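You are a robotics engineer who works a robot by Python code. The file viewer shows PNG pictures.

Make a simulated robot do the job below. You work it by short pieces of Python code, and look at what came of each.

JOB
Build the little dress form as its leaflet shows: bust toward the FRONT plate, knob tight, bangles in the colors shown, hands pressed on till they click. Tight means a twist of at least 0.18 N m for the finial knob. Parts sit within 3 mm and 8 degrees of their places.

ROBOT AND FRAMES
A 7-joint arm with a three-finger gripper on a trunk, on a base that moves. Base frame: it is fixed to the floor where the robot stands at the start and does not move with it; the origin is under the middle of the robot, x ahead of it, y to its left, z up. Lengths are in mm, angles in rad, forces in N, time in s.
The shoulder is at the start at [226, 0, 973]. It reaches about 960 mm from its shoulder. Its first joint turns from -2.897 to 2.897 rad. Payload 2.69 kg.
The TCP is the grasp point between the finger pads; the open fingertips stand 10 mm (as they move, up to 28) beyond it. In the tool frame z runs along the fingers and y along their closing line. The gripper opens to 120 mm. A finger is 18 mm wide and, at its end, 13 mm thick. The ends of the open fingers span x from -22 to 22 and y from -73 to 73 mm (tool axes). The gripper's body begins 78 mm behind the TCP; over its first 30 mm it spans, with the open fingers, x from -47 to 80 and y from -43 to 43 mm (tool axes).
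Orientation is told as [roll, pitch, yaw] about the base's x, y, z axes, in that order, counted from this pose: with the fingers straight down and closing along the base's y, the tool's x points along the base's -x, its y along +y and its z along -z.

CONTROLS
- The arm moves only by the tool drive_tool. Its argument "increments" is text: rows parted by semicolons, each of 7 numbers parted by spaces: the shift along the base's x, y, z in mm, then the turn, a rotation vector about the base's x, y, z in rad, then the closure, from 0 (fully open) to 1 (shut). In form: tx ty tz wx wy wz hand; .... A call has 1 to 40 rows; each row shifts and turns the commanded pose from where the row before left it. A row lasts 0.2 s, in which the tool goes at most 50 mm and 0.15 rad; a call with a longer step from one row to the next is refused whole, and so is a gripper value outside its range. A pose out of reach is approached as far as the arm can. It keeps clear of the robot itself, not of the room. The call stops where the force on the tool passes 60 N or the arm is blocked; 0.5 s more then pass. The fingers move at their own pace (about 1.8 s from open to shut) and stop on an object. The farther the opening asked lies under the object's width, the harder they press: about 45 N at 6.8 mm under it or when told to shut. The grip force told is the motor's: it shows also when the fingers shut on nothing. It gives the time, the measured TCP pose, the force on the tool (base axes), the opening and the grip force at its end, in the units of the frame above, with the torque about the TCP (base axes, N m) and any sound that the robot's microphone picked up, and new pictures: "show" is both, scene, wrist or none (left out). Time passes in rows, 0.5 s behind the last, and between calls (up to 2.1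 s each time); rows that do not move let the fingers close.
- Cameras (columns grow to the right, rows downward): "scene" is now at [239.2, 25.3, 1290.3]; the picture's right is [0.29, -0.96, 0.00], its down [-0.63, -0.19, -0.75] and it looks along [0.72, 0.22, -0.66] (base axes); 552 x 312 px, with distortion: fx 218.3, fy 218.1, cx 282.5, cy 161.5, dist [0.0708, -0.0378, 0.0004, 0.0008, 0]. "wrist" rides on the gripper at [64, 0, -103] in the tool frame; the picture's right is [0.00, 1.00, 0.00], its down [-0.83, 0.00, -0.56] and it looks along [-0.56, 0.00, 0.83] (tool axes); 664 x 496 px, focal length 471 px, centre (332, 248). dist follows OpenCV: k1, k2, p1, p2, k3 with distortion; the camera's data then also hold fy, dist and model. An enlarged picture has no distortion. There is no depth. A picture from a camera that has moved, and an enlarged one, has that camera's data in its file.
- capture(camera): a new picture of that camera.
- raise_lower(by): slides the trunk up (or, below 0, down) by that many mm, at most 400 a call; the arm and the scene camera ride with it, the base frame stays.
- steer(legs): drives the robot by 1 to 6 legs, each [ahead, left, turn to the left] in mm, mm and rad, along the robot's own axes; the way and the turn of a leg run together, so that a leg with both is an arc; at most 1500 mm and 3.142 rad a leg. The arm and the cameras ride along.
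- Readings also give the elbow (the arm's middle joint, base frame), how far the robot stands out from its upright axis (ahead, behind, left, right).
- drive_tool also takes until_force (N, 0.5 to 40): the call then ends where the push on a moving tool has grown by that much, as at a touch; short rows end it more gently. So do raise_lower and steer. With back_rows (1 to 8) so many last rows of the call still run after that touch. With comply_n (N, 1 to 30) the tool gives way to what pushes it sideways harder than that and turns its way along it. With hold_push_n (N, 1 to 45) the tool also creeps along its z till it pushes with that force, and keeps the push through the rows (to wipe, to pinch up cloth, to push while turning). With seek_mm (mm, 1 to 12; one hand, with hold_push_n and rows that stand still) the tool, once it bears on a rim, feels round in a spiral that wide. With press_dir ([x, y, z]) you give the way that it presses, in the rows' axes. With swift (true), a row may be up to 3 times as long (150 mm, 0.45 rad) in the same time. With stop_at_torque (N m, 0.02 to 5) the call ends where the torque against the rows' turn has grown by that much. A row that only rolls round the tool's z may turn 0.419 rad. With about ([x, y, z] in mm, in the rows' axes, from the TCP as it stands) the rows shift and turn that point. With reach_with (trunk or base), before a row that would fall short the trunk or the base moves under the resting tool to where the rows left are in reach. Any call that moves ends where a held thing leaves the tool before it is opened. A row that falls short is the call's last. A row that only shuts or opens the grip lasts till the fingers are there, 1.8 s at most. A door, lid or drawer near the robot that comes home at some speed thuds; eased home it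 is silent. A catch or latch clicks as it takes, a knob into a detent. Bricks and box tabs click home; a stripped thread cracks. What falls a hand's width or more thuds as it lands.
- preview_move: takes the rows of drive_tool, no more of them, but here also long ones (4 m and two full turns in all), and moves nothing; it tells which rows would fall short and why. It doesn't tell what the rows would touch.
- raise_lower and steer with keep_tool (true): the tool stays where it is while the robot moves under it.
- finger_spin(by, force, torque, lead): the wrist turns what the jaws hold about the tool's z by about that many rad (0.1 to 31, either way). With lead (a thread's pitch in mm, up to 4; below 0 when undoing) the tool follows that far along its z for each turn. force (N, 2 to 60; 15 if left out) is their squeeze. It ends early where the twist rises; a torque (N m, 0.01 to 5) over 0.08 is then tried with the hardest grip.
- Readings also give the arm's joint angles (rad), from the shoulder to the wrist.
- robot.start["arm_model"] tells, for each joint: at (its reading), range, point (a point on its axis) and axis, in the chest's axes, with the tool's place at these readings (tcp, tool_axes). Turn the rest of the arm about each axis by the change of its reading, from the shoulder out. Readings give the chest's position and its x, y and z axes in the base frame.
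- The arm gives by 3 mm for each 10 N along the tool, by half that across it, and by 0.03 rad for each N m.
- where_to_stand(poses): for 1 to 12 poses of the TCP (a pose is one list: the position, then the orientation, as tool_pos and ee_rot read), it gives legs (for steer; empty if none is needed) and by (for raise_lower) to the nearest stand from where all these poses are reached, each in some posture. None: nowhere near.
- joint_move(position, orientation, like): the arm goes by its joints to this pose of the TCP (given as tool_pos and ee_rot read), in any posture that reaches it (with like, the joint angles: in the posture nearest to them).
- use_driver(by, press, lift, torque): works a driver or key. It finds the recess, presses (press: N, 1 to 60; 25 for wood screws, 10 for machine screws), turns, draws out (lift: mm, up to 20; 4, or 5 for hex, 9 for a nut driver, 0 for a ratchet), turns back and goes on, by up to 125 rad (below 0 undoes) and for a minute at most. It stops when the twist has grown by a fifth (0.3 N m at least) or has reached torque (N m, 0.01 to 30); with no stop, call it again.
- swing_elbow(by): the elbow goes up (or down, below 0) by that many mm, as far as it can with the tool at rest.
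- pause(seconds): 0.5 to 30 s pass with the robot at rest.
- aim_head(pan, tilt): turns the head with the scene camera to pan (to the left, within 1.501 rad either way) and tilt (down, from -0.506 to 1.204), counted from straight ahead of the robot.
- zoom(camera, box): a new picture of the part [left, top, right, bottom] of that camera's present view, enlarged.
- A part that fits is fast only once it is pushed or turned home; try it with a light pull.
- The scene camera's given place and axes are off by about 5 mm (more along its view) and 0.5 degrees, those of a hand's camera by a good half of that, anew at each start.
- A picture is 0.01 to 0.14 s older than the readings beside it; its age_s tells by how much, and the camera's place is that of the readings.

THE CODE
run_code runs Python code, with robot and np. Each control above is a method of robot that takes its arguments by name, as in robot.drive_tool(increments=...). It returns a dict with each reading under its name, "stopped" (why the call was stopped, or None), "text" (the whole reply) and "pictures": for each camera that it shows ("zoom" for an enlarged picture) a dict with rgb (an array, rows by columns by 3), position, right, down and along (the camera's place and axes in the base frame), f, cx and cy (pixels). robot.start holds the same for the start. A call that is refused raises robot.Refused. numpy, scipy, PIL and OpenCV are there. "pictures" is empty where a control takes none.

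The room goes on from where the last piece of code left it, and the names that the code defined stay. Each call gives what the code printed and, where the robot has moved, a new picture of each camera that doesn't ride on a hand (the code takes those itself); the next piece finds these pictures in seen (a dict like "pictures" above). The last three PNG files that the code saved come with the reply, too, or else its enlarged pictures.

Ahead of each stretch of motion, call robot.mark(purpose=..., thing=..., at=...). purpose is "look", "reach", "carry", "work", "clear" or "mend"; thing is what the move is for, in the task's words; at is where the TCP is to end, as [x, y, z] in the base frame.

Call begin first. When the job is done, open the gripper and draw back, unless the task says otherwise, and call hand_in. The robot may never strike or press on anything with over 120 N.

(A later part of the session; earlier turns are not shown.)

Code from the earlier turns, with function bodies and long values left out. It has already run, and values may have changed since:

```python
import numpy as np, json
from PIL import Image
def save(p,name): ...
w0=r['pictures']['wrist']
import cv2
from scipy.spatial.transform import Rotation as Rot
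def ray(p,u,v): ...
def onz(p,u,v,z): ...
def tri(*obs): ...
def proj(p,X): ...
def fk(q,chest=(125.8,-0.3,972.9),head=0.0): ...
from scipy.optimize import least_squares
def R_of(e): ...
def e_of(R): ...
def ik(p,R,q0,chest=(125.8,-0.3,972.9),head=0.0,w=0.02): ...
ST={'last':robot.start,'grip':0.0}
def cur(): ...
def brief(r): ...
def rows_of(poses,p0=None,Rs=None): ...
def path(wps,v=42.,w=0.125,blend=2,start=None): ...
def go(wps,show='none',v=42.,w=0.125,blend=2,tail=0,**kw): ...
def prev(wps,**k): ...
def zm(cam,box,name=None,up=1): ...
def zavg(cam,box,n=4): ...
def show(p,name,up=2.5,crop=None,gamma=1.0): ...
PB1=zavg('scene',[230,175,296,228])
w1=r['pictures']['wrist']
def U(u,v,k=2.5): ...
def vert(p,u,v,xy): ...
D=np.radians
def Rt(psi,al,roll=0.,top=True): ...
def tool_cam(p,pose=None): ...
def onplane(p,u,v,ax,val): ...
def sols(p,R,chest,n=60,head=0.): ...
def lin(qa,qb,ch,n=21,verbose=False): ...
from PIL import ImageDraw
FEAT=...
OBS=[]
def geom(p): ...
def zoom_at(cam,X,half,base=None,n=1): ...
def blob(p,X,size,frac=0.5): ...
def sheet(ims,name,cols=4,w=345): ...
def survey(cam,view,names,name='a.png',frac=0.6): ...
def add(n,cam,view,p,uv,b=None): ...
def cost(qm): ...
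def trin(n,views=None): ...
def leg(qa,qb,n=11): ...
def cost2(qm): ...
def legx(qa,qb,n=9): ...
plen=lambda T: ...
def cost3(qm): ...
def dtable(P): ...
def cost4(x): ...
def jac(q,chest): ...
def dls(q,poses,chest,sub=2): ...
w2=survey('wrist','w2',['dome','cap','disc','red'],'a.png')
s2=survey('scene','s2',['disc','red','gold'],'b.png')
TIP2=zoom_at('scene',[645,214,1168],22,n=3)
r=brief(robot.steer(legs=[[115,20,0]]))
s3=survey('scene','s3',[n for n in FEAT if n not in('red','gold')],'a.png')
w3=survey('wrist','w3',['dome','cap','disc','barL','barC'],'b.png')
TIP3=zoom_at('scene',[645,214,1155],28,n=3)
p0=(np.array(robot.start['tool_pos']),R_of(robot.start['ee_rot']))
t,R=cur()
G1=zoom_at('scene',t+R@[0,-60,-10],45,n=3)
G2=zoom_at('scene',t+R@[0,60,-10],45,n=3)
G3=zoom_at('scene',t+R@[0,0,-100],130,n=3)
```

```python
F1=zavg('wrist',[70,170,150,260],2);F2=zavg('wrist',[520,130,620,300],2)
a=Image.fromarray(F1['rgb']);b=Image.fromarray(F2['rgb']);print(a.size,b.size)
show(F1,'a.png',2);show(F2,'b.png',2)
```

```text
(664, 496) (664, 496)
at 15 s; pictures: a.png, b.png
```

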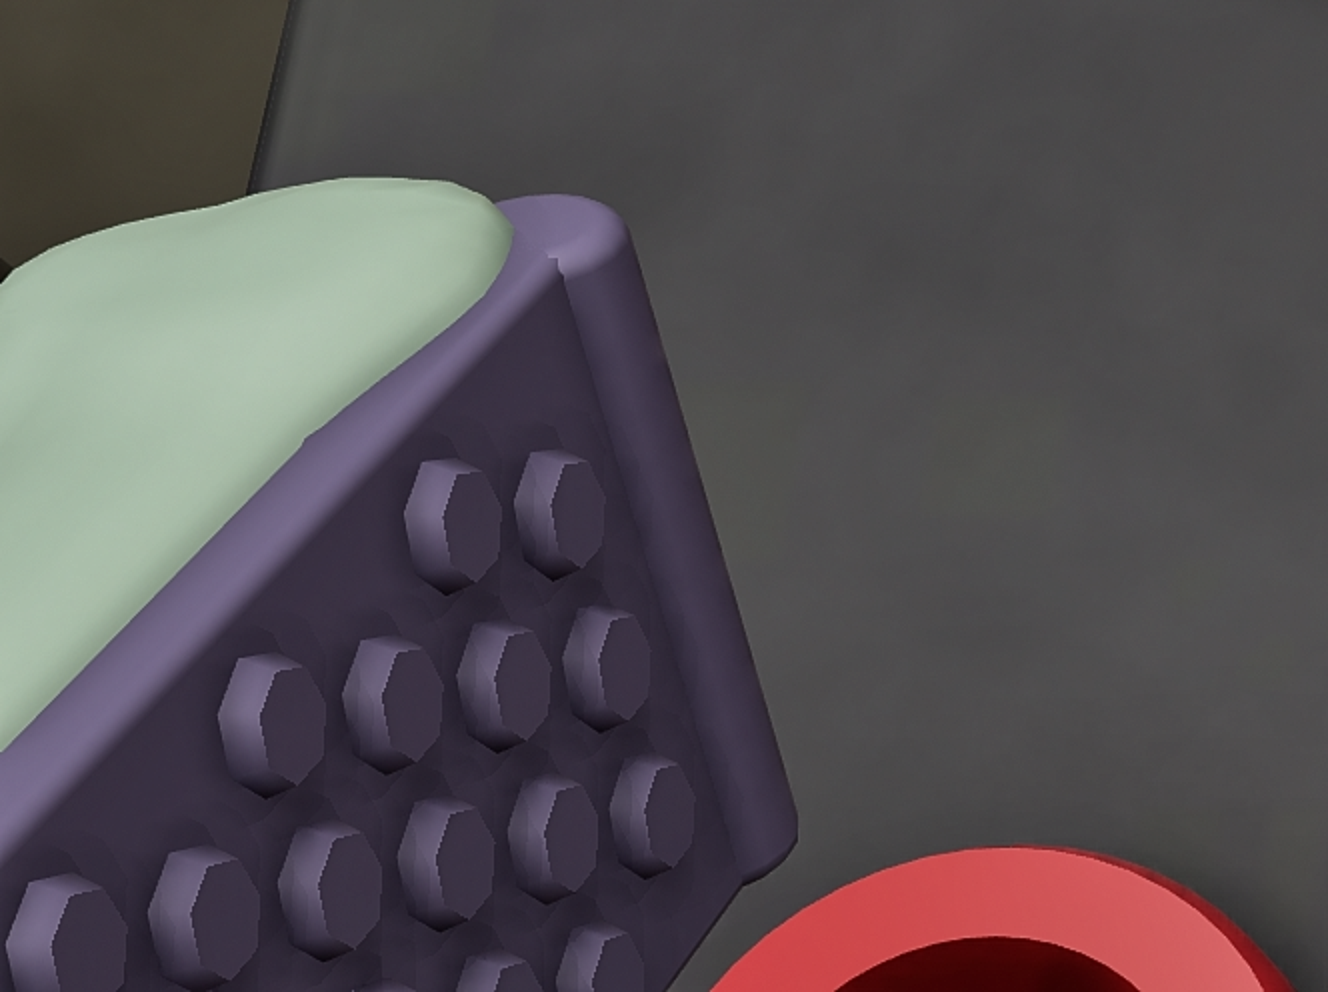

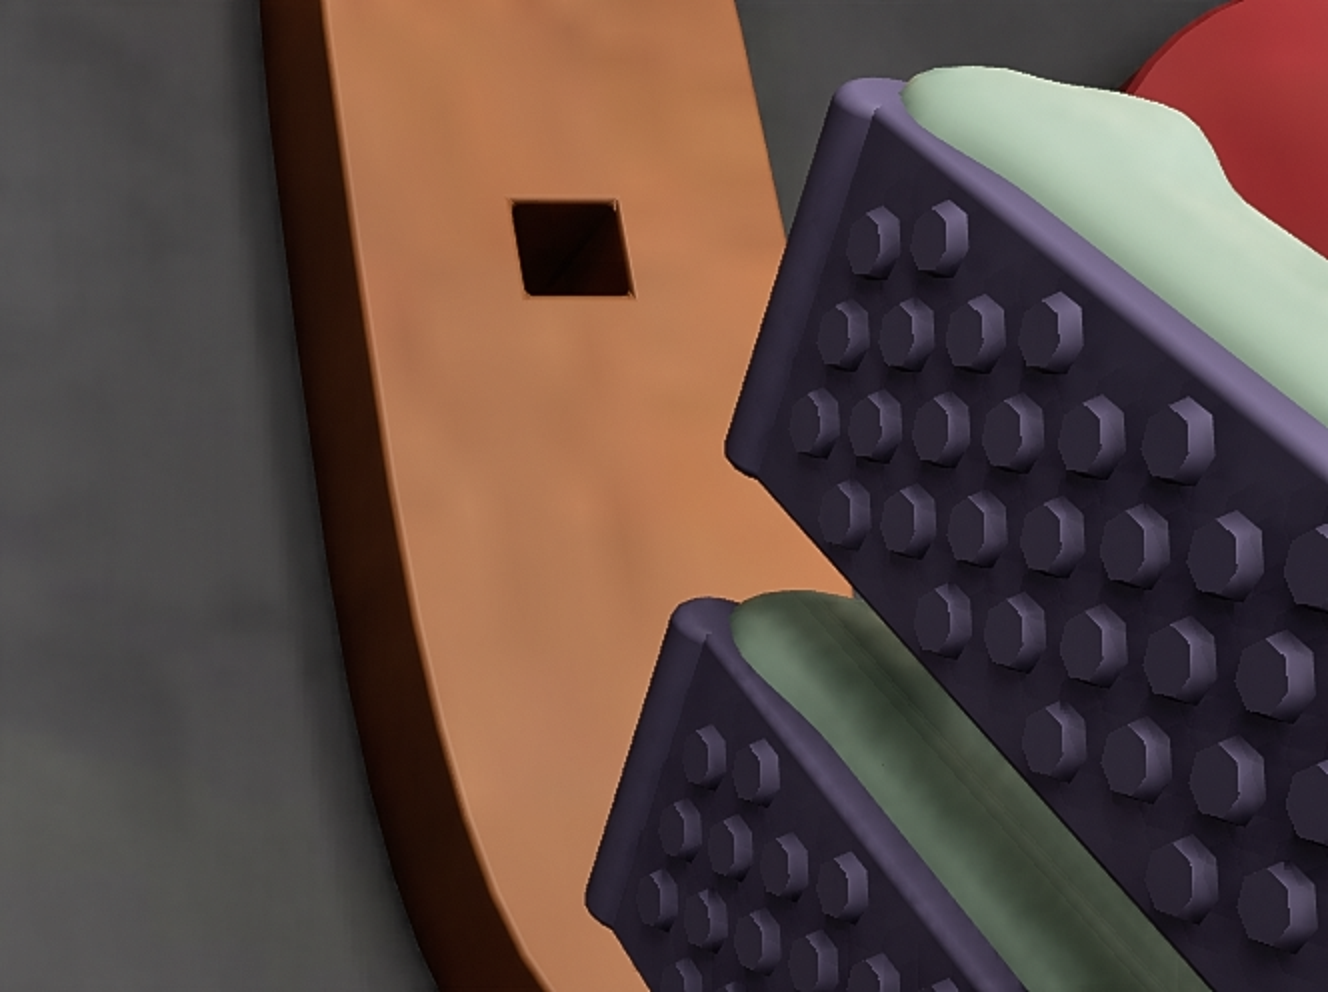

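```python
for n,a,b in [('lipS',(F1,560,232),(G1,579,378)),('lipU',(F2,868,97),(G2,528,266)),('lipL',(F2,703,617),(G2,609,417))]:
    add(n,'wrist','w3',a[0],U(*a[1:],2),w3);add(n,'scene','s3',b[0],U(*b[1:]),s3)
# holes in the very first wrist picture
big=dict(w0);k=4;big['rgb']=cv2.resize(w0['rgb'],None,fx=k,fy=k,interpolation=cv2.INTER_CUBIC);big['f']=w0['f']*k;big['cx']=(w0['cx']+.5)*k-.5;big['cy']=(w0['cy']+.5)*k-.5
for n,uv,sz in [('disc',(364,161),17),('cap',(520,57),10),('dome',(486.5,225),18),('barC',(437,327),14),('barL',(516,324),14),('barR',(360,331),14),('waist',(420,390),14),('hips',(593,465),14)]:
    c,h=blob(big,onz(w0,*uv,FEAT[n][0][2]),sz,.55);print(n,(c+.5)/k-.5)
    OBS.append(dict(name=n,cam='wrist',view='w0',p=geom(big),uv=c,hull=h,base=geom(w0),pose=p0,sig=2.))
CAL={'scene':np.zeros(6),'wrist':np.zeros(6)}
def fix(p,cam,c=None):
    c=CAL[cam] if c is None else c
    A=np.c_[p['right'],p['down'],p['along']];u,_,vt=np.linalg.svd(A);A=u@vt
    B=A@Rot.from_rotvec(c[3:]).as_matrix();q=dict(p)
    q['position']=np.array(p['position'])+A@c[:3];q['right'],q['down'],q['along']=B.T
    return q
# denoised tool pose from the wrist camera's data
def camT(w):
    A=np.c_[w['right'],w['down'],w['along']];u,_,vt=np.linalg.svd(A);return np.array(w['position']),u@vt
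POSES=[(w0,p0),(w1,(np.array([557.8,-431.5,1000.3]),R_of([0.002,-0.004,-0.497]))),(w2,(np.array([611.6,-130.0,926.8]),R_of([0.004,0.962,-1.491]))),(w3,cur())]
MT=np.mean([R.T@(camT(w)[0]-t) for w,(t,R) in POSES],0);MR=Rot.from_matrix([R.T@camT(w)[1] for w,(t,R) in POSES]).mean().as_matrix()
def tool_of(w):
    c,A=camT(w);R=A@MR.T;return c-R@MT,R
def BA(verbose=True,skip=()):
    names=sorted({o['name'] for o in OBS if sum(x['name']==o['name'] for x in OBS)>1 and o['name'] not in skip})
    obs=[o for o in OBS if o['name'] in names]
    X0=np.array([trin(n)[0] for n in names]);ix={n:i for i,n in enumerate(names)}
    def f(x):
        cal={'scene':x[:6],'wrist':x[6:12]};X=x[12:].reshape(-1,3);r=[]
        for o in obs:
            p=fix(o['p'],o['cam'],cal[o['cam']]);P=X[ix[o['name']]]
            d=(P-p['position'])@p['along'];r+=list((proj(p,P)[0]-o['uv'])*d/p['f']/(0.15*o.get('sig',1)))
        r+=list(x[:3]/5)+list(x[3:6]/.009)+list(x[6:9]/3)+list(x[9:12]/.005)
        return np.array(r)
    s=least_squares(f,np.r_[CAL['scene'],CAL['wrist'],X0.ravel()],x_scale=np.r_[[1]*3,[.002]*3,[1]*3,[.002]*3,np.ones(X0.size)],loss='soft_l1',f_scale=2)
    CAL['scene'],CAL['wrist']=s.x[:6],s.x[6:12];X=dict(zip(names,s.x[12:].reshape(-1,3)))
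    sd=np.sqrt(np.diag(np.linalg.inv(s.jac.T@s.jac)))
    if verbose:
        for c,i in(('scene',0),('wrist',6)): print(c,CAL[c][:3],np.degrees(CAL[c][3:]),'sd',sd[i:i+3],np.degrees(sd[i+3:i+6]))
        res=np.linalg.norm(s.fun[:2*len(obs)].reshape(-1,2),axis=1)*.15
        for n in names: print(n,X[n],sd[12+3*ix[n]:15+3*ix[n]],[(o['view'],round(float(e),2)) for o,e in zip(obs,res) if o['name']==n])
    return X
XX=BA()
t,R=tool_of(w3)
for n in('lipS','lipU','lipL'): print(n,R.T@(XX[n]-t))
```

```text
disc [363.69 161.72]
cap [519.59  56.78]
dome [486.06 225.13]
barC [436.66 327.15]
barL [514.91 323.56]
barR [359.51 331.  ]
waist [419.4  389.45]
hips [592.5  464.44]
scene [0.35 7.44 9.35] [ 0.09 -0.15  0.06] sd [1.12 0.95 2.57] [0.04 0.05 0.04]
wrist [-0.88 -0.55  0.03] [ 0.19 -0.03 -0.27] sd [1.32 0.55 2.49] [0.06 0.07 0.05]
barC [860.02  25.36 743.89] [1.21 1.26 2.26] [('s1', 0.1), ('s2', 0.03), ('s3', 0.05), ('w3', 0.11), ('w0', 0.05)]
barL [853.71 109.89 744.12] [1.21 1.27 2.25] [('s1', 0.09), ('s2', 0.03), ('s3', 0.06), ('w3', 0.07), ('w0', 0.08)]
barR [866.75 -59.29 743.45] [1.43 1.26 2.39] [('s1', 0.08), ('s2', 0.02), ('s3', 0.05), ('w0', 0.17)]
cap [581.98  57.73 729.55] [1.16 1.27 2.24] [('s1', 0.11), ('s2', 0.05), ('w2', 0.7), ('s3', 0.08), ('w3', 0.43), ('w0', 0.07)]
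chest [566.27 504.76 834.48] [1.27 1.43 2.36] [('s1', 0.08), ('s2', 0.0), ('s3', 0.08)]
disc [671.8  -62.57 730.69] [1.16 1.26 2.25] [('w2', 0.4), ('s2', 0.13), ('s3', 0.03), ('w3', 0.32), ('w0', 0.18)]
dome [728.15  54.11 745.85] [1.18 1.26 2.24] [('s1', 0.08), ('s2', 0.05), ('w2', 0.65), ('s3', 0.05), ('w3', 0.3), ('w0', 0.08)]
hips [994.97 203.68 820.47] [1.51 1.28 2.33] [('s1', 0.07), ('s2', 0.03), ('s3', 0.16), ('w0', 0.27)]
lipL [ 785.43 -103.07  919.79] [1.25 1.26 2.27] [('w3', 0.04), ('s3', 0.04)]
lipS [ 662.66 -104.83  929.78] [1.19 1.28 2.24] [('w3', 0.27), ('s3', 0.22)]
lipU [784.22 -88.28 941.09] [1.25 1.26 2.26] [('w3', 0.15), ('s3', 0.18)]
neck [801.81 332.17 755.58] [1.46 1.35 2.41] [('s1', 0.06), ('s2', 0.02), ('s3', 0.05)]
tip [ 648.85  216.07 1157.31] [1.45 1.36 2.25] [('s1', 0.12), ('s2', 0.03), ('s3', 0.1)]
vase [782.52 228.88 789.22] [1.44 1.3  2.39] [('s1', 0.08), ('s2', 0.06), ('s3', 0.03)]
waist [971.66  19.56 736.57] [1.55 1.26 2.4 ] [('s1', 0.09), ('s2', 0.03), ('s3', 0.13), ('w0', 0.15)]
lipS [  8.16 -63.21   6.86]
lipU [21.77 59.23  6.93]
lipL [-4.19 59.36  7.16]
at 15 s; pictures: none, as the robot has not moved
```

```python
TW3=tool_of(w3)
LIP={'lipS':[8.6,-61.2,8.2],'lipU':[21.6,61.2,8.2],'lipL':[-4.4,61.2,8.2]}
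PRI={n:(TW3[0]+TW3[1]@np.array(v),0.6) for n,v in LIP.items()}
def BA(verbose=True,skip=()):
    names=sorted({o['name'] for o in OBS if sum(x['name']==o['name'] for x in OBS)>1 and o['name'] not in skip})
    obs=[o for o in OBS if o['name'] in names]
    views=sorted({o['view'] for o in obs if o['cam']=='wrist'});nv=len(views)
    X0=np.array([trin(n)[0] for n in names]);ix={n:i for i,n in enumerate(names)}
    def f(x):
        cal={'scene':x[:6],'wrist':x[6:12]};V=x[12:12+3*nv].reshape(-1,3);X=x[12+3*nv:].reshape(-1,3);r=[]
        for o in obs:
            p=fix(o['p'],o['cam'],cal[o['cam']]);P=X[ix[o['name']]]
            if o['cam']=='wrist': P=P-V[views.index(o['view'])]
            d=(P-p['position'])@p['along'];r+=list((proj(p,P)[0]-o['uv'])*d/p['f']/(0.15*o.get('sig',1)))
        r+=list(x[:3]/6)+list(x[3:6]/.009)+list(x[6:9]/3)+list(x[9:12]/.005)+list(V.ravel()/.4)
        for n,(P,s) in PRI.items():
            if n in ix: r+=list((X[ix[n]]-P)/s)
        return np.array(r)
    s=least_squares(f,np.r_[CAL['scene'],CAL['wrist'],np.zeros(3*nv),X0.ravel()],x_scale=np.r_[[1]*3,[.002]*3,[1]*3,[.002]*3,np.ones(3*nv+X0.size)],loss='soft_l1',f_scale=2)
    CAL['scene'],CAL['wrist']=s.x[:6],s.x[6:12];X=dict(zip(names,s.x[12+3*nv:].reshape(-1,3)))
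    if verbose:
        for c in('scene','wrist'): print(c,CAL[c][:3],np.degrees(CAL[c][3:]))
        print(dict(zip(views,s.x[12:12+3*nv].reshape(-1,3))))
        res=np.linalg.norm(s.fun[:2*len(obs)].reshape(-1,2),axis=1)*.15
        for n in names: print(n,X[n],[(o['view'],round(float(e),2)) for o,e in zip(obs,res) if o['name']==n])
    return X
XX=BA()
for n in FEAT:
    if n in XX: FEAT[n]=(XX[n],FEAT[n][1])
def cap(cam):
    b=robot.capture(camera=cam)['pictures'][cam];b['cam']=cam;return b
def Z(cam,X,half,n=2,b=None):
    """calibrated enlarged picture round the point X"""
    b=b or cap(cam);bf=fix(b,cam)
    u,v=proj(bf,X)[0];dep=(np.array(X)-bf['position'])@bf['along'];h=max(half*b['f']/dep,6);H,W=b['rgb'].shape[:2]
    p=zavg(cam,[max(0,u-h),max(0,v-h),min(W,u+h),min(H,v+h)],n);q=fix(p,cam);q['raw']=geom(p);q['cam']=cam;return q
def circ(c,r,z=None,n=90,r2=None,yaw=0.):
    a=np.linspace(0,2*np.pi,n);r2=r if r2 is None else r2
    x,y=r*np.cos(a),r2*np.sin(a);cs,sn=np.cos(D(yaw)),np.sin(D(yaw))
    return np.c_[c[0]+cs*x-sn*y,c[1]+sn*x+cs*y,np.full(n,c[2] if z is None else z)]
def over(p,curves,name=None,up=2.5,gamma=1.,pts=()):
    im=p['rgb'] if gamma==1 else (255*(p['rgb']/255.)**gamma).astype(np.uint8)
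    im=Image.fromarray(im);im=im.resize((int(im.width*up),int(im.height*up)),Image.BICUBIC);d=ImageDraw.Draw(im)
    cols=[(0,255,0),(0,255,255),(255,0,255),(255,255,0),(255,60,60),(90,140,255)]
    for i,c in enumerate(curves):
        uv=(proj(p,c)+.5)*up-.5;d.line([tuple(x) for x in uv],fill=cols[i%6],width=1)
    for X in pts:
        u,v=(proj(p,X)[0]+.5)*up-.5;d.line([u-6,v,u+6,v],fill=(255,0,0));d.line([u,v-6,u,v+6],fill=(255,0,0))
    if name: im.save(name)
    return im
def hullprof(views,c,zs,rmax=100):
    out=[]
    for z in zs:
        rs=[]
        for p,m in views:
            best=0
            for r in np.arange(1,rmax,.25):
                uv=np.round(proj(p,circ(c,r,z))).astype(int);ok=(uv[:,0]>=0)&(uv[:,0]<m.shape[1])&(uv[:,1]>=0)&(uv[:,1]<m.shape[0])
                if (~m[uv[ok,1],uv[ok,0]]).sum()>3: break
                best=r
            rs.append(best)
        out.append((z,*rs))
    return np.array(out)
def warm(p,X,th=.12):
    a=cv2.GaussianBlur(p['rgb'].astype(np.float32),(0,0),1);m=((a[...,0]-a[...,2])/(a.max(2)+12)>th).astype(np.uint8)
    m=cv2.morphologyEx(m,cv2.MORPH_OPEN,np.ones((3,3)))
    cs=cv2.findContours(m,cv2.RETR_EXTERNAL,cv2.CHAIN_APPROX_NONE)[0];u,v=proj(p,X)[0]
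    c=max(cs,key=lambda c:cv2.pointPolygonTest(c,(float(u),float(v)),True));o=np.zeros_like(m);cv2.drawContours(o,[c],-1,1,-1);return o>0
c=XX['dome'];a=Z('scene',c-[0,0,12],60);b=Z('wrist',c-[0,0,12],60)
print(hullprof([(a,warm(a,c,.3)),(b,warm(b,c,.3))],c,np.arange(716,750,2.)))
over(a,[circ(c,47,728),circ(c,9)],'a.png');over(b,[circ(c,47,728),circ(c,9)],'b.png',2)
c=XX['vase'];a=Z('scene',c-[0,0,35],50)
print(hullprof([(a,warm(a,c-[0,0,30],.25))],c,np.arange(716,792,4.)));over(a,[circ(c,20,745),circ(c,9),circ(c,13,722)],'c.png',gamma=.7)
```

```text
scene [-0.63  6.36 10.58] [ 0.05 -0.12  0.09]
wrist [ 0.28 -1.1   0.36] [ 0.18 -0.07 -0.11]
{'w0': array([0.54, 0.06, 0.02]), 'w2': array([-0.43,  0.51,  0.63]), 'w3': array([ 0.33, -0.15, -0.14])}
barC [861.89  26.27 742.3 ] [('s1', 0.05), ('s2', 0.01), ('s3', 0.05), ('w3', 0.01), ('w0', 0.03)]
barL [855.66 111.   742.56] [('s1', 0.03), ('s2', 0.06), ('s3', 0.07), ('w3', 0.07), ('w0', 0.01)]
barR [868.11 -58.47 742.34] [('s1', 0.01), ('s2', 0.02), ('s3', 0.04), ('w0', 0.06)]
cap [582.85  58.92 729.14] [('s1', 0.05), ('s2', 0.01), ('w2', 0.07), ('s3', 0.07), ('w3', 0.05), ('w0', 0.11)]
chest [567.45 505.88 834.24] [('s1', 0.03), ('s2', 0.04), ('s3', 0.02)]
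disc [672.65 -61.52 730.03] [('w2', 0.08), ('s2', 0.05), ('s3', 0.08), ('w3', 0.15), ('w0', 0.05)]
dome [729.38  55.2  744.94] [('s1', 0.02), ('s2', 0.03), ('w2', 0.08), ('s3', 0.01), ('w3', 0.06), ('w0', 0.03)]
hips [996.98 204.77 819.19] [('s1', 0.03), ('s2', 0.03), ('s3', 0.05), ('w0', 0.04)]
lipL [ 787.15 -102.31  918.63] [('w3', 0.04), ('s3', 0.02)]
lipS [ 663.79 -103.85  929.16] [('w3', 0.18), ('s3', 0.2)]
lipU [785.97 -87.44 940.04] [('w3', 0.09), ('s3', 0.08)]
neck [802.94 333.23 755.  ] [('s1', 0.01), ('s2', 0.03), ('s3', 0.02)]
tip [ 650.27  217.28 1156.92] [('s1', 0.08), ('s2', 0.08), ('s3', 0.04)]
vase [783.63 229.95 788.64] [('s1', 0.05), ('s2', 0.1), ('s3', 0.04)]
waist [973.61  20.39 735.02] [('s1', 0.05), ('s2', 0.01), ('s3', 0.04), ('w0', 0.04)]
[[716.    47.75  47.75]
 [718.    48.75  48.75]
 [720.    49.75  49.5 ]
 [722.    50.    49.75]
 [724.    50.    49.75]
 [726.    50.    50.  ]
 [728.    49.75  49.5 ]
 [730.    48.75  48.75]
 [732.    47.5   47.5 ]
 [734.    46.25  46.25]
 [736.    45.    44.5 ]
 [738.    43.5   43.  ]
 [740.    42.25  41.25]
 [742.    40.75  39.5 ]
 [744.    39.5   38.  ]
 [746.    38.    36.25]
 [748.    36.75  34.5 ]]
[[716.    13.25]
 [720.    16.  ]
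 [724.    19.  ]
 [728.    21.25]
 [732.    22.5 ]
 [736.    23.5 ]
 [740.    24.  ]
 [744.    24.  ]
 [748.    23.75]
 [752.    23.  ]
 [756.    22.25]
 [760.    21.25]
 [764.    20.5 ]
 [768.    19.5 ]
 [772.    18.75]
 [776.    18.  ]
 [780.    17.  ]
 [784.    16.  ]
 [788.    14.5 ]]
at 15 s; pictures: a.png, b.png, c.png
```

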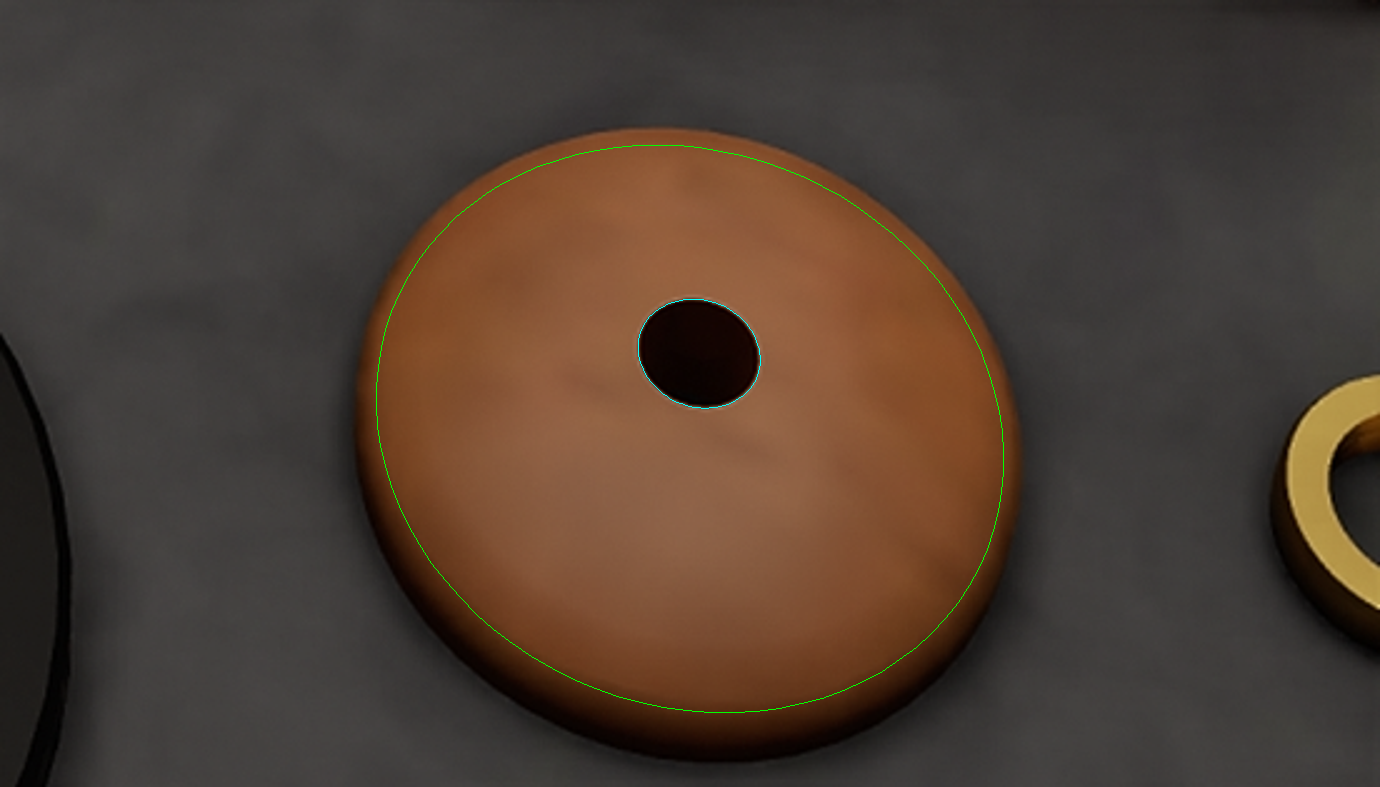

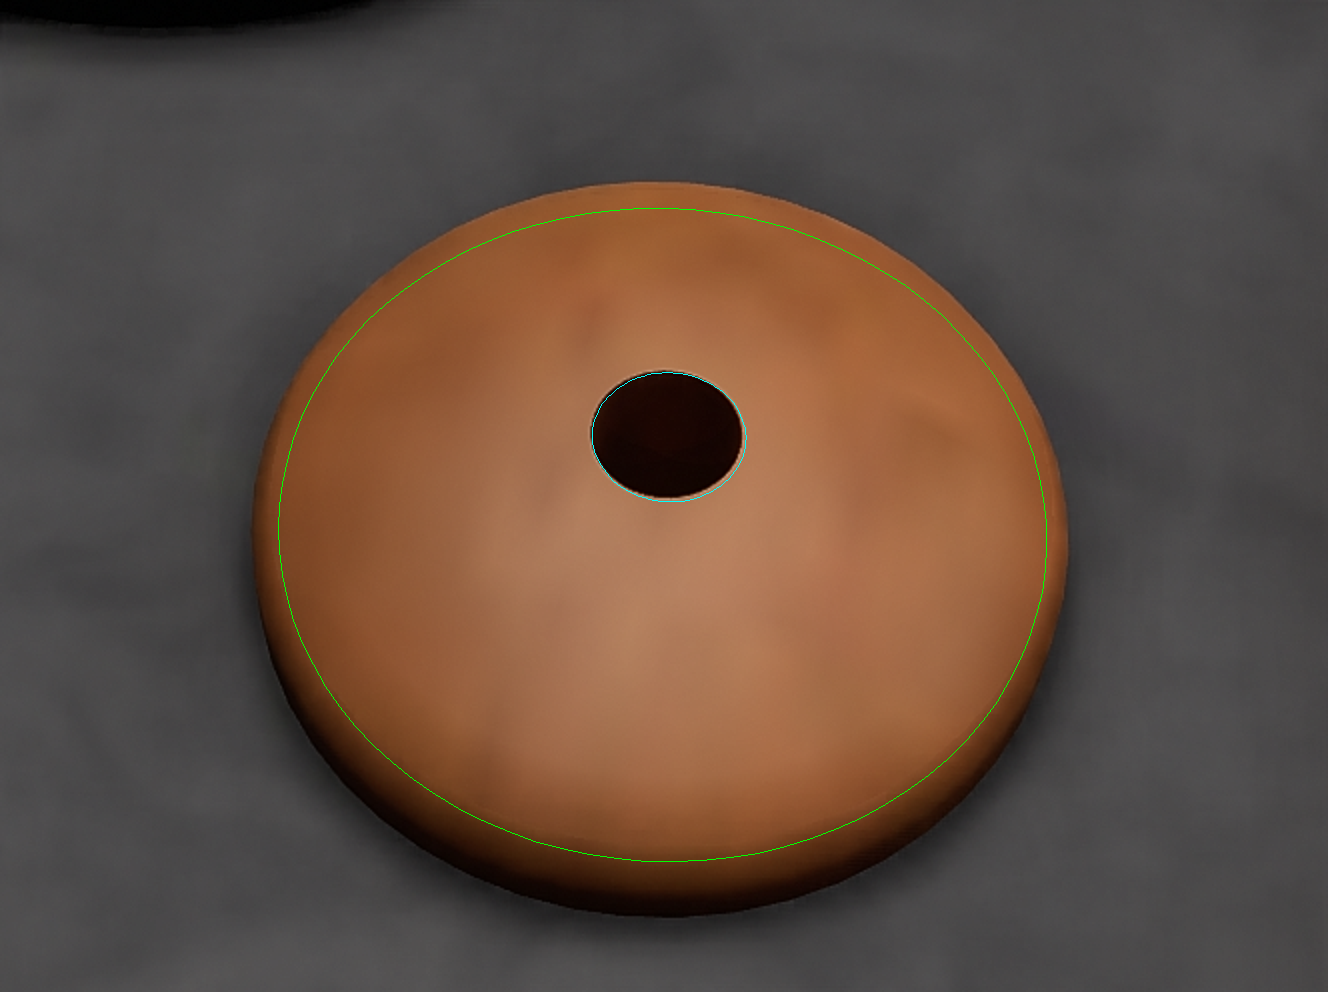

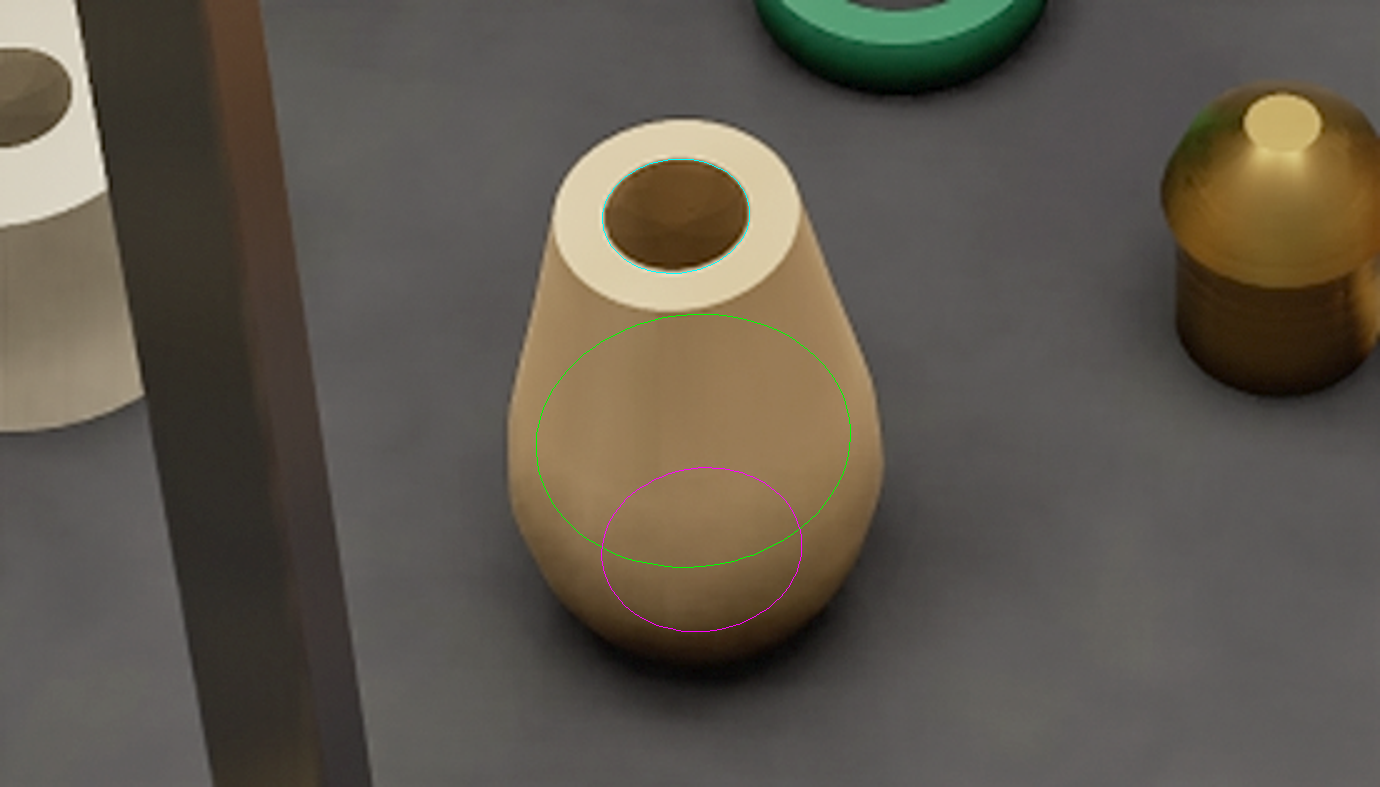

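```python
def sq(c,h,z,yaw,h2=None):
    h2=h if h2 is None else h2
    P=np.array([[h,h2],[-h,h2],[-h,-h2],[h,-h2],[h,h2]])@np.array([[np.cos(D(yaw)),np.sin(D(yaw))],[-np.sin(D(yaw)),np.cos(D(yaw))]])
    return np.c_[P+np.array(c[:2]),np.full(5,z)]
PO=XX['tip'].copy()
for n in('barC','waist','hips','chest'):
    for o in OBS:
        if o['name']==n and o['view'] in('s3','w3'):
            p=fix(o['p'],o['cam']);P=np.array([onz(p,*h,XX[n][2])[:2] for h in o['hull']],np.float32);print(n,o['view'],cv2.minAreaRect(P))
d=XX['barL']-XX['barR'];print('bar yaw',np.degrees(np.arctan2(-d[0],d[1])),np.linalg.norm(d))
pb=fix(PB1,'scene');pl=np.array([onz(pb,*U(*q),734) for q in [(464,546),(751,600),(726,686),(430,628)]]);d=pl[0]-pl[1]+pl[3]-pl[2];print('plate',np.degrees(np.arctan2(-d[0],d[1])))
a=Z('scene',[PO[0],PO[1],730],95);over(a,[circ(PO,80,734),circ(PO,82,732),circ(PO,82,720),sq(PO,5.5,734,4.3),sq(PO,5.5,780,4.3),sq(PO,5.5,820,4.3)],'a.png',gamma=.5)
a=Z('scene',[PO[0],PO[1],1138],26);over(a,[circ(PO,3.3),circ(PO,4,1127),sq(PO,5.5,1127,4.3),sq(PO,5.5,1110,4.3)],'b.png')
c=XX['disc'];a=Z('scene',c-[0,0,4],32);over(a,[circ(c,26),circ(c,27,720),circ(c,9),circ(c,9,720)],'c.png',gamma=.6)
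```

```text
barC s3 ((861.8687744140625, 26.268625259399414), (13.511533737182617, 13.569962501525879), 4.305922985076904)
barC w3 ((861.6343383789062, 26.585227966308594), (13.476698875427246, 13.503144264221191), 4.326014041900635)
waist s3 ((973.635009765625, 20.383943557739258), (13.074935913085938, 12.995768547058105), 5.378854751586914)
hips s3 ((997.0635986328125, 204.80540466308594), (12.969499588012695, 12.878329277038574), 3.8290231227874756)
chest s3 ((567.53955078125, 505.9232177734375), (12.88349723815918, 12.879340171813965), 4.122931003570557)
bar yaw 4.203415117296998 169.9202434422909
plate 4.2944026005722735
at 15 s; pictures: a.png, b.png, c.png
```

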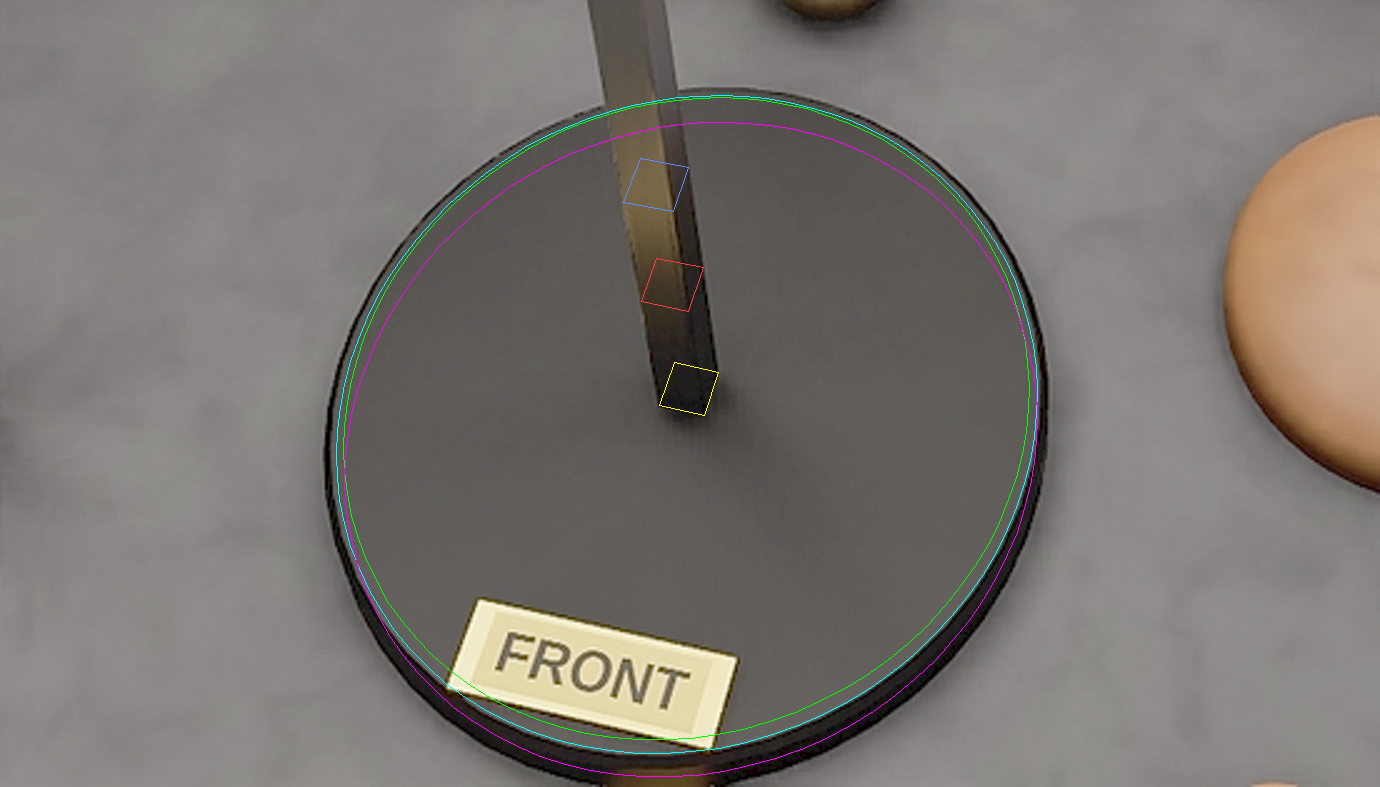

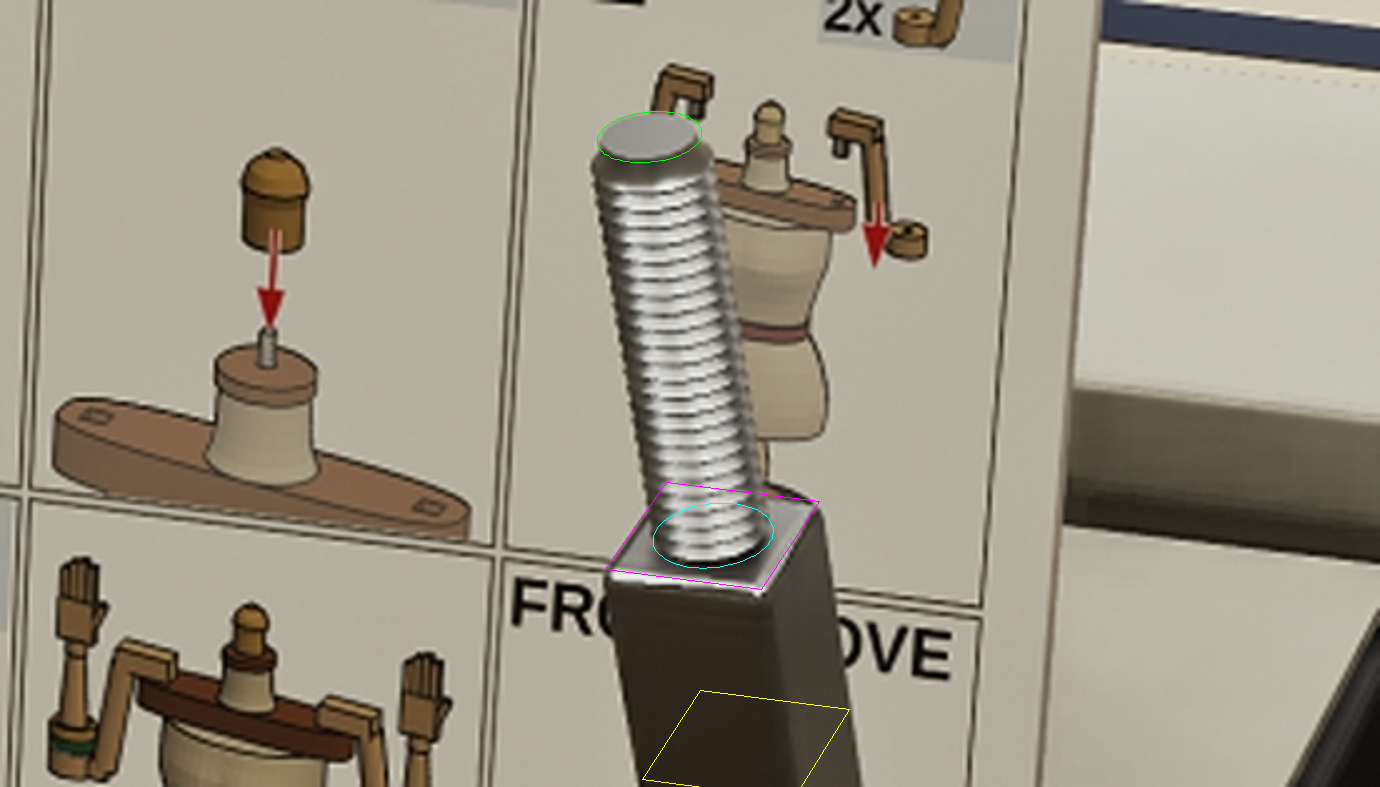

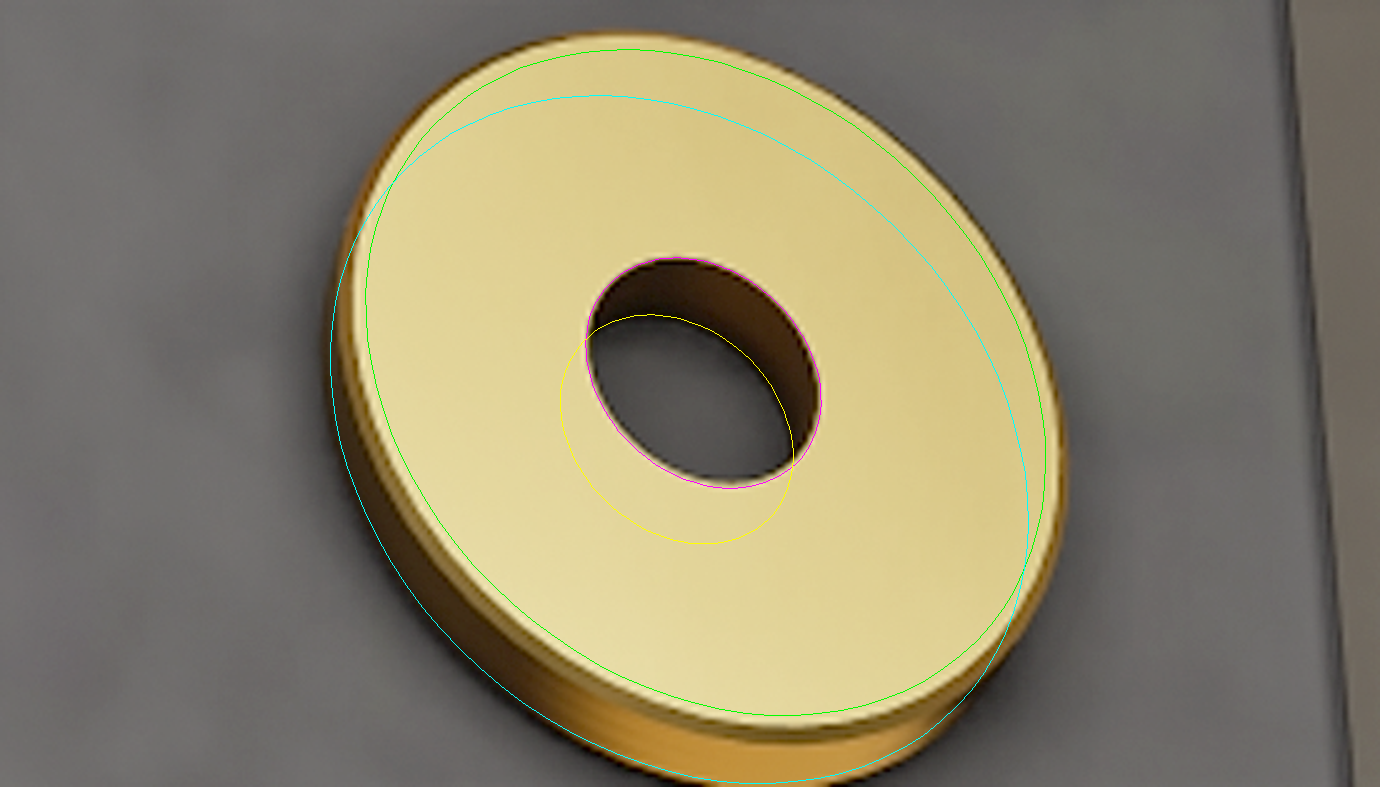

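```python
ZT=720.;YAW=4.3
def cur():
    l=ST['last']
    if ST.get('pt')!=l['time']:
        w=robot.capture(camera='wrist')['pictures']['wrist'];t2,R2=tool_of(w)
        t1,R1=np.array(l['tool_pos'],float),R_of(l['ee_rot'])
        if np.linalg.norm(t1-t2)>3: print('pose mismatch',t1,t2)
        ST['pose']=(0.3*t1+0.7*t2,Rot.from_matrix([R1,R2]).mean([.3,.7]).as_matrix());ST['pt']=l['time']
    return ST['pose'][0].copy(),ST['pose'][1].copy()
EXT={'L':62.8,'dy':44.}
def ext(w):
    off=EXT['dy']-(60-w/2);L=EXT['L'];return 10+np.sqrt(L*L-off*off)-np.sqrt(L*L-EXT['dy']**2)
def hd(psi): return np.array([np.cos(D(psi)),np.sin(D(psi)),0])
def corner_grasp(c,zap,w,psi,al,fwd=1.):
    R=Rt(psi,al,-np.degrees(np.arctan(13/w)))
    return np.array([c[0],c[1],zap])+fwd*hd(psi)-R@np.array([-15.5,0,ext(w-1.5)]),R
cl=lambda w:float(np.clip(1-w/120,0,1))
pg,Rg=corner_grasp(XX['dome'],ZT+1.2,100,94.3,50);print(pg,ext(100))
pre=pg+[0,0,32]-8*hd(94.3)
wp=[(pre,Rg,cl(108))];prev(wp)
robot.mark(purpose='reach',thing='wooden dome (step 2)',at=pg.tolist())
r=go(wp,v=35)
w4=cap('wrist');show(w4,'a.png',2);print(cur()[0],pre)
t,R=cur()
F1=Z('wrist',t+R@[0,-55,13],14);show(F1,'b.png',1.5);F2=Z('wrist',t+R@[5,55,13],22);show(F2,'c.png',1.5)
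```

```text
[727.63  51.79 744.84] 17.991072318119464
8 every row is in reach
t 16.9 pos [728.5, 44.4, 776.1] rot [0.151, 0.864, -1.295] F [-0.2, -1.2, -0.5] T [-0.01, 0.01, 0.01] open 107.6 gf 0.0 
 q [1.415, 0.922, -1.447, 2.021, -1.34, 1.531, -1.183] elbow [420.6, -259.9, 816.9] chest [241.7, 18.8, 1033.2] stopped None
  >> joints allow a turn about the tool's z of: [5.411, -1.745]
[729.98  43.24 776.81] [728.23  43.81 776.84]
at 17 s; pictures: scene, a.png, b.png, c.png
```

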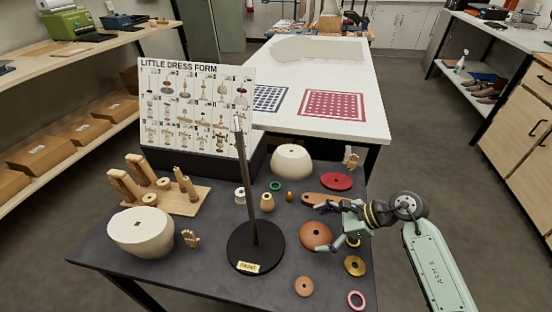

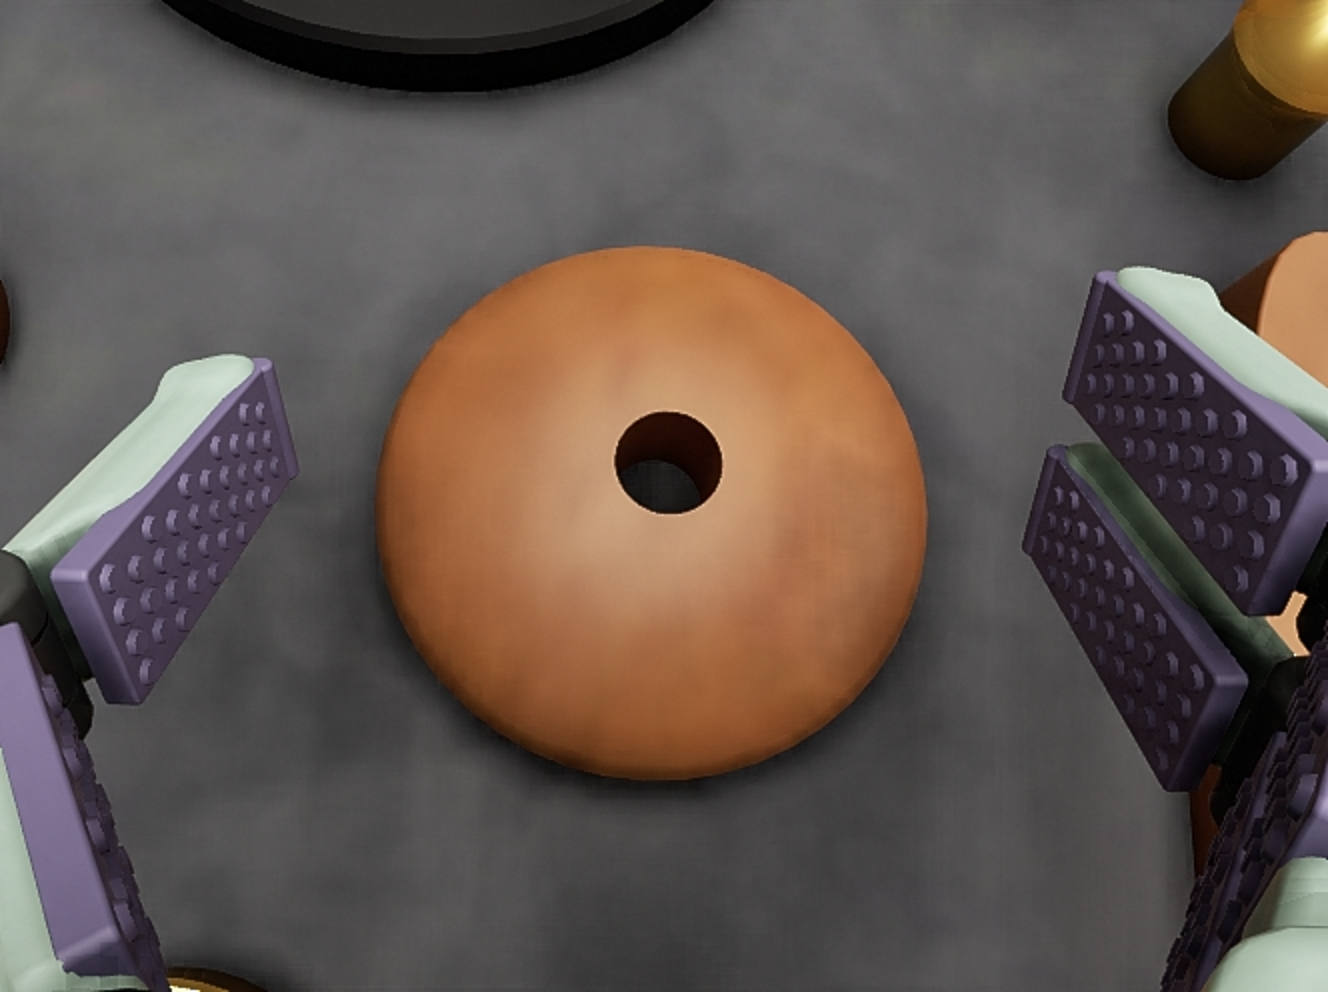

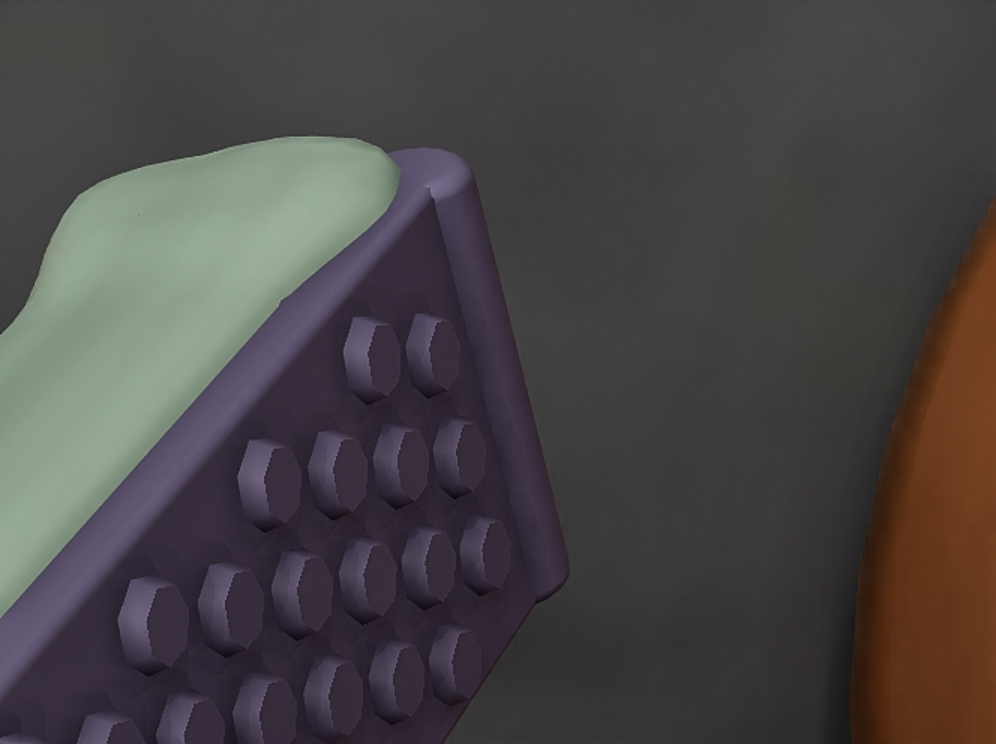

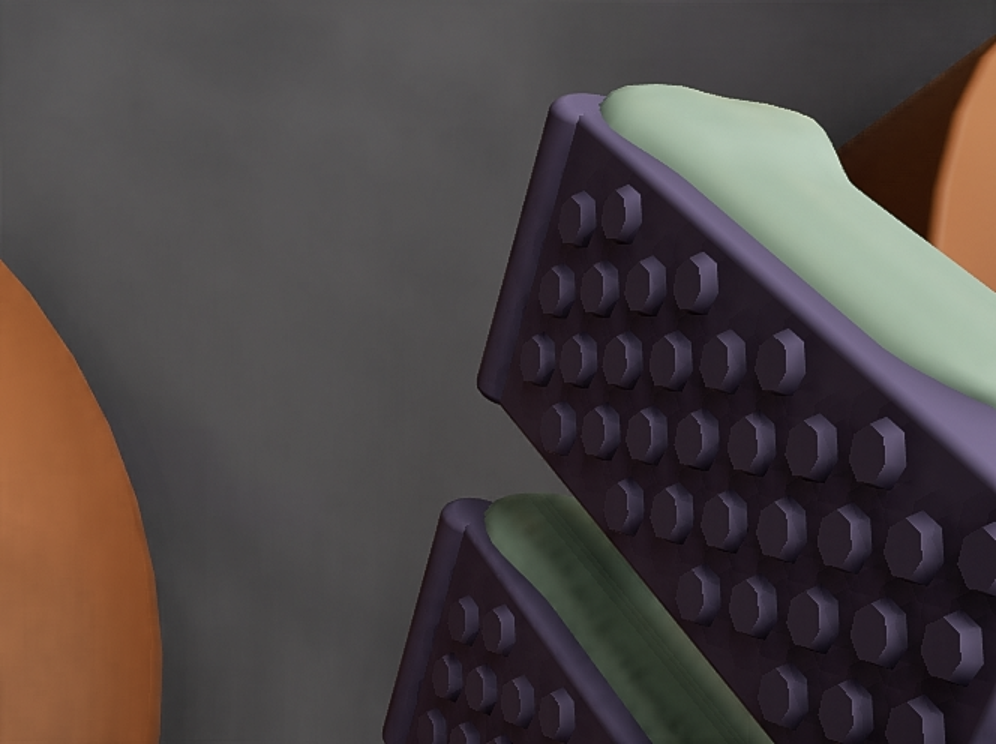

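```python
tw,Rw=tool_of(w4)
for n,p,uv,xv in [('S',F1,(432,174),8.6),('U',F2,(577,108),21.6),('L',F2,(466,513),-4.4)]:
    print(n,onplane(tool_cam(p,(tw,Rw)),*U(*uv,1.5),0,xv))
for o in OBS:
    if o['name'].startswith('lip') and o['cam']=='wrist': print(o['name'],onplane(tool_cam(fix(o['p'],'wrist'),TW3),*o['uv'],0,LIP[o['name']][0]))
print('model',ext(107.6)-1.8)
def holeat(cam,X,sz,frac=.6,half=None,b=None):
    p=Z(cam,X,half or sz*1.5,1,b);c,h=blob(p,X,sz,frac);return p,c,h
p,c,h=holeat('wrist',XX['dome'],18);print('dome by wrist',onz(p,*c,XX['dome'][2]),XX['dome'])
G1=Z('scene',tw+Rw@[0,0,0],75);L=[tw+Rw@np.array(v) for v in([8.6,-55,13.3],[21.6,55,13.3],[-4.4,55,13.3])]
over(G1,[circ(XX['dome'],9)],'a.png',pts=L)
print(fk(np.array(ST['last']['joint angles']),ST['last']['chest position'],ST['last']['robot x, y, heading'][2])[0],tw,ST['last']['tool_pos'])
```

```text
S [  8.6  -55.98  13.15]
U [21.6  54.59 13.25]
L [-4.4  54.73 13.48]
lipS [  8.6  -62.13   7.91]
lipU [21.6  60.5   7.88]
lipL [-4.4  60.63  8.1 ]
model 13.540847990598802
dome by wrist [730.94  54.99 744.94] [729.38  55.2  744.94]
[727.6   44.54 777.31] [730.61  42.74 777.11] [728.5, 44.4, 776.1]
at 17 s; pictures: a.png
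```

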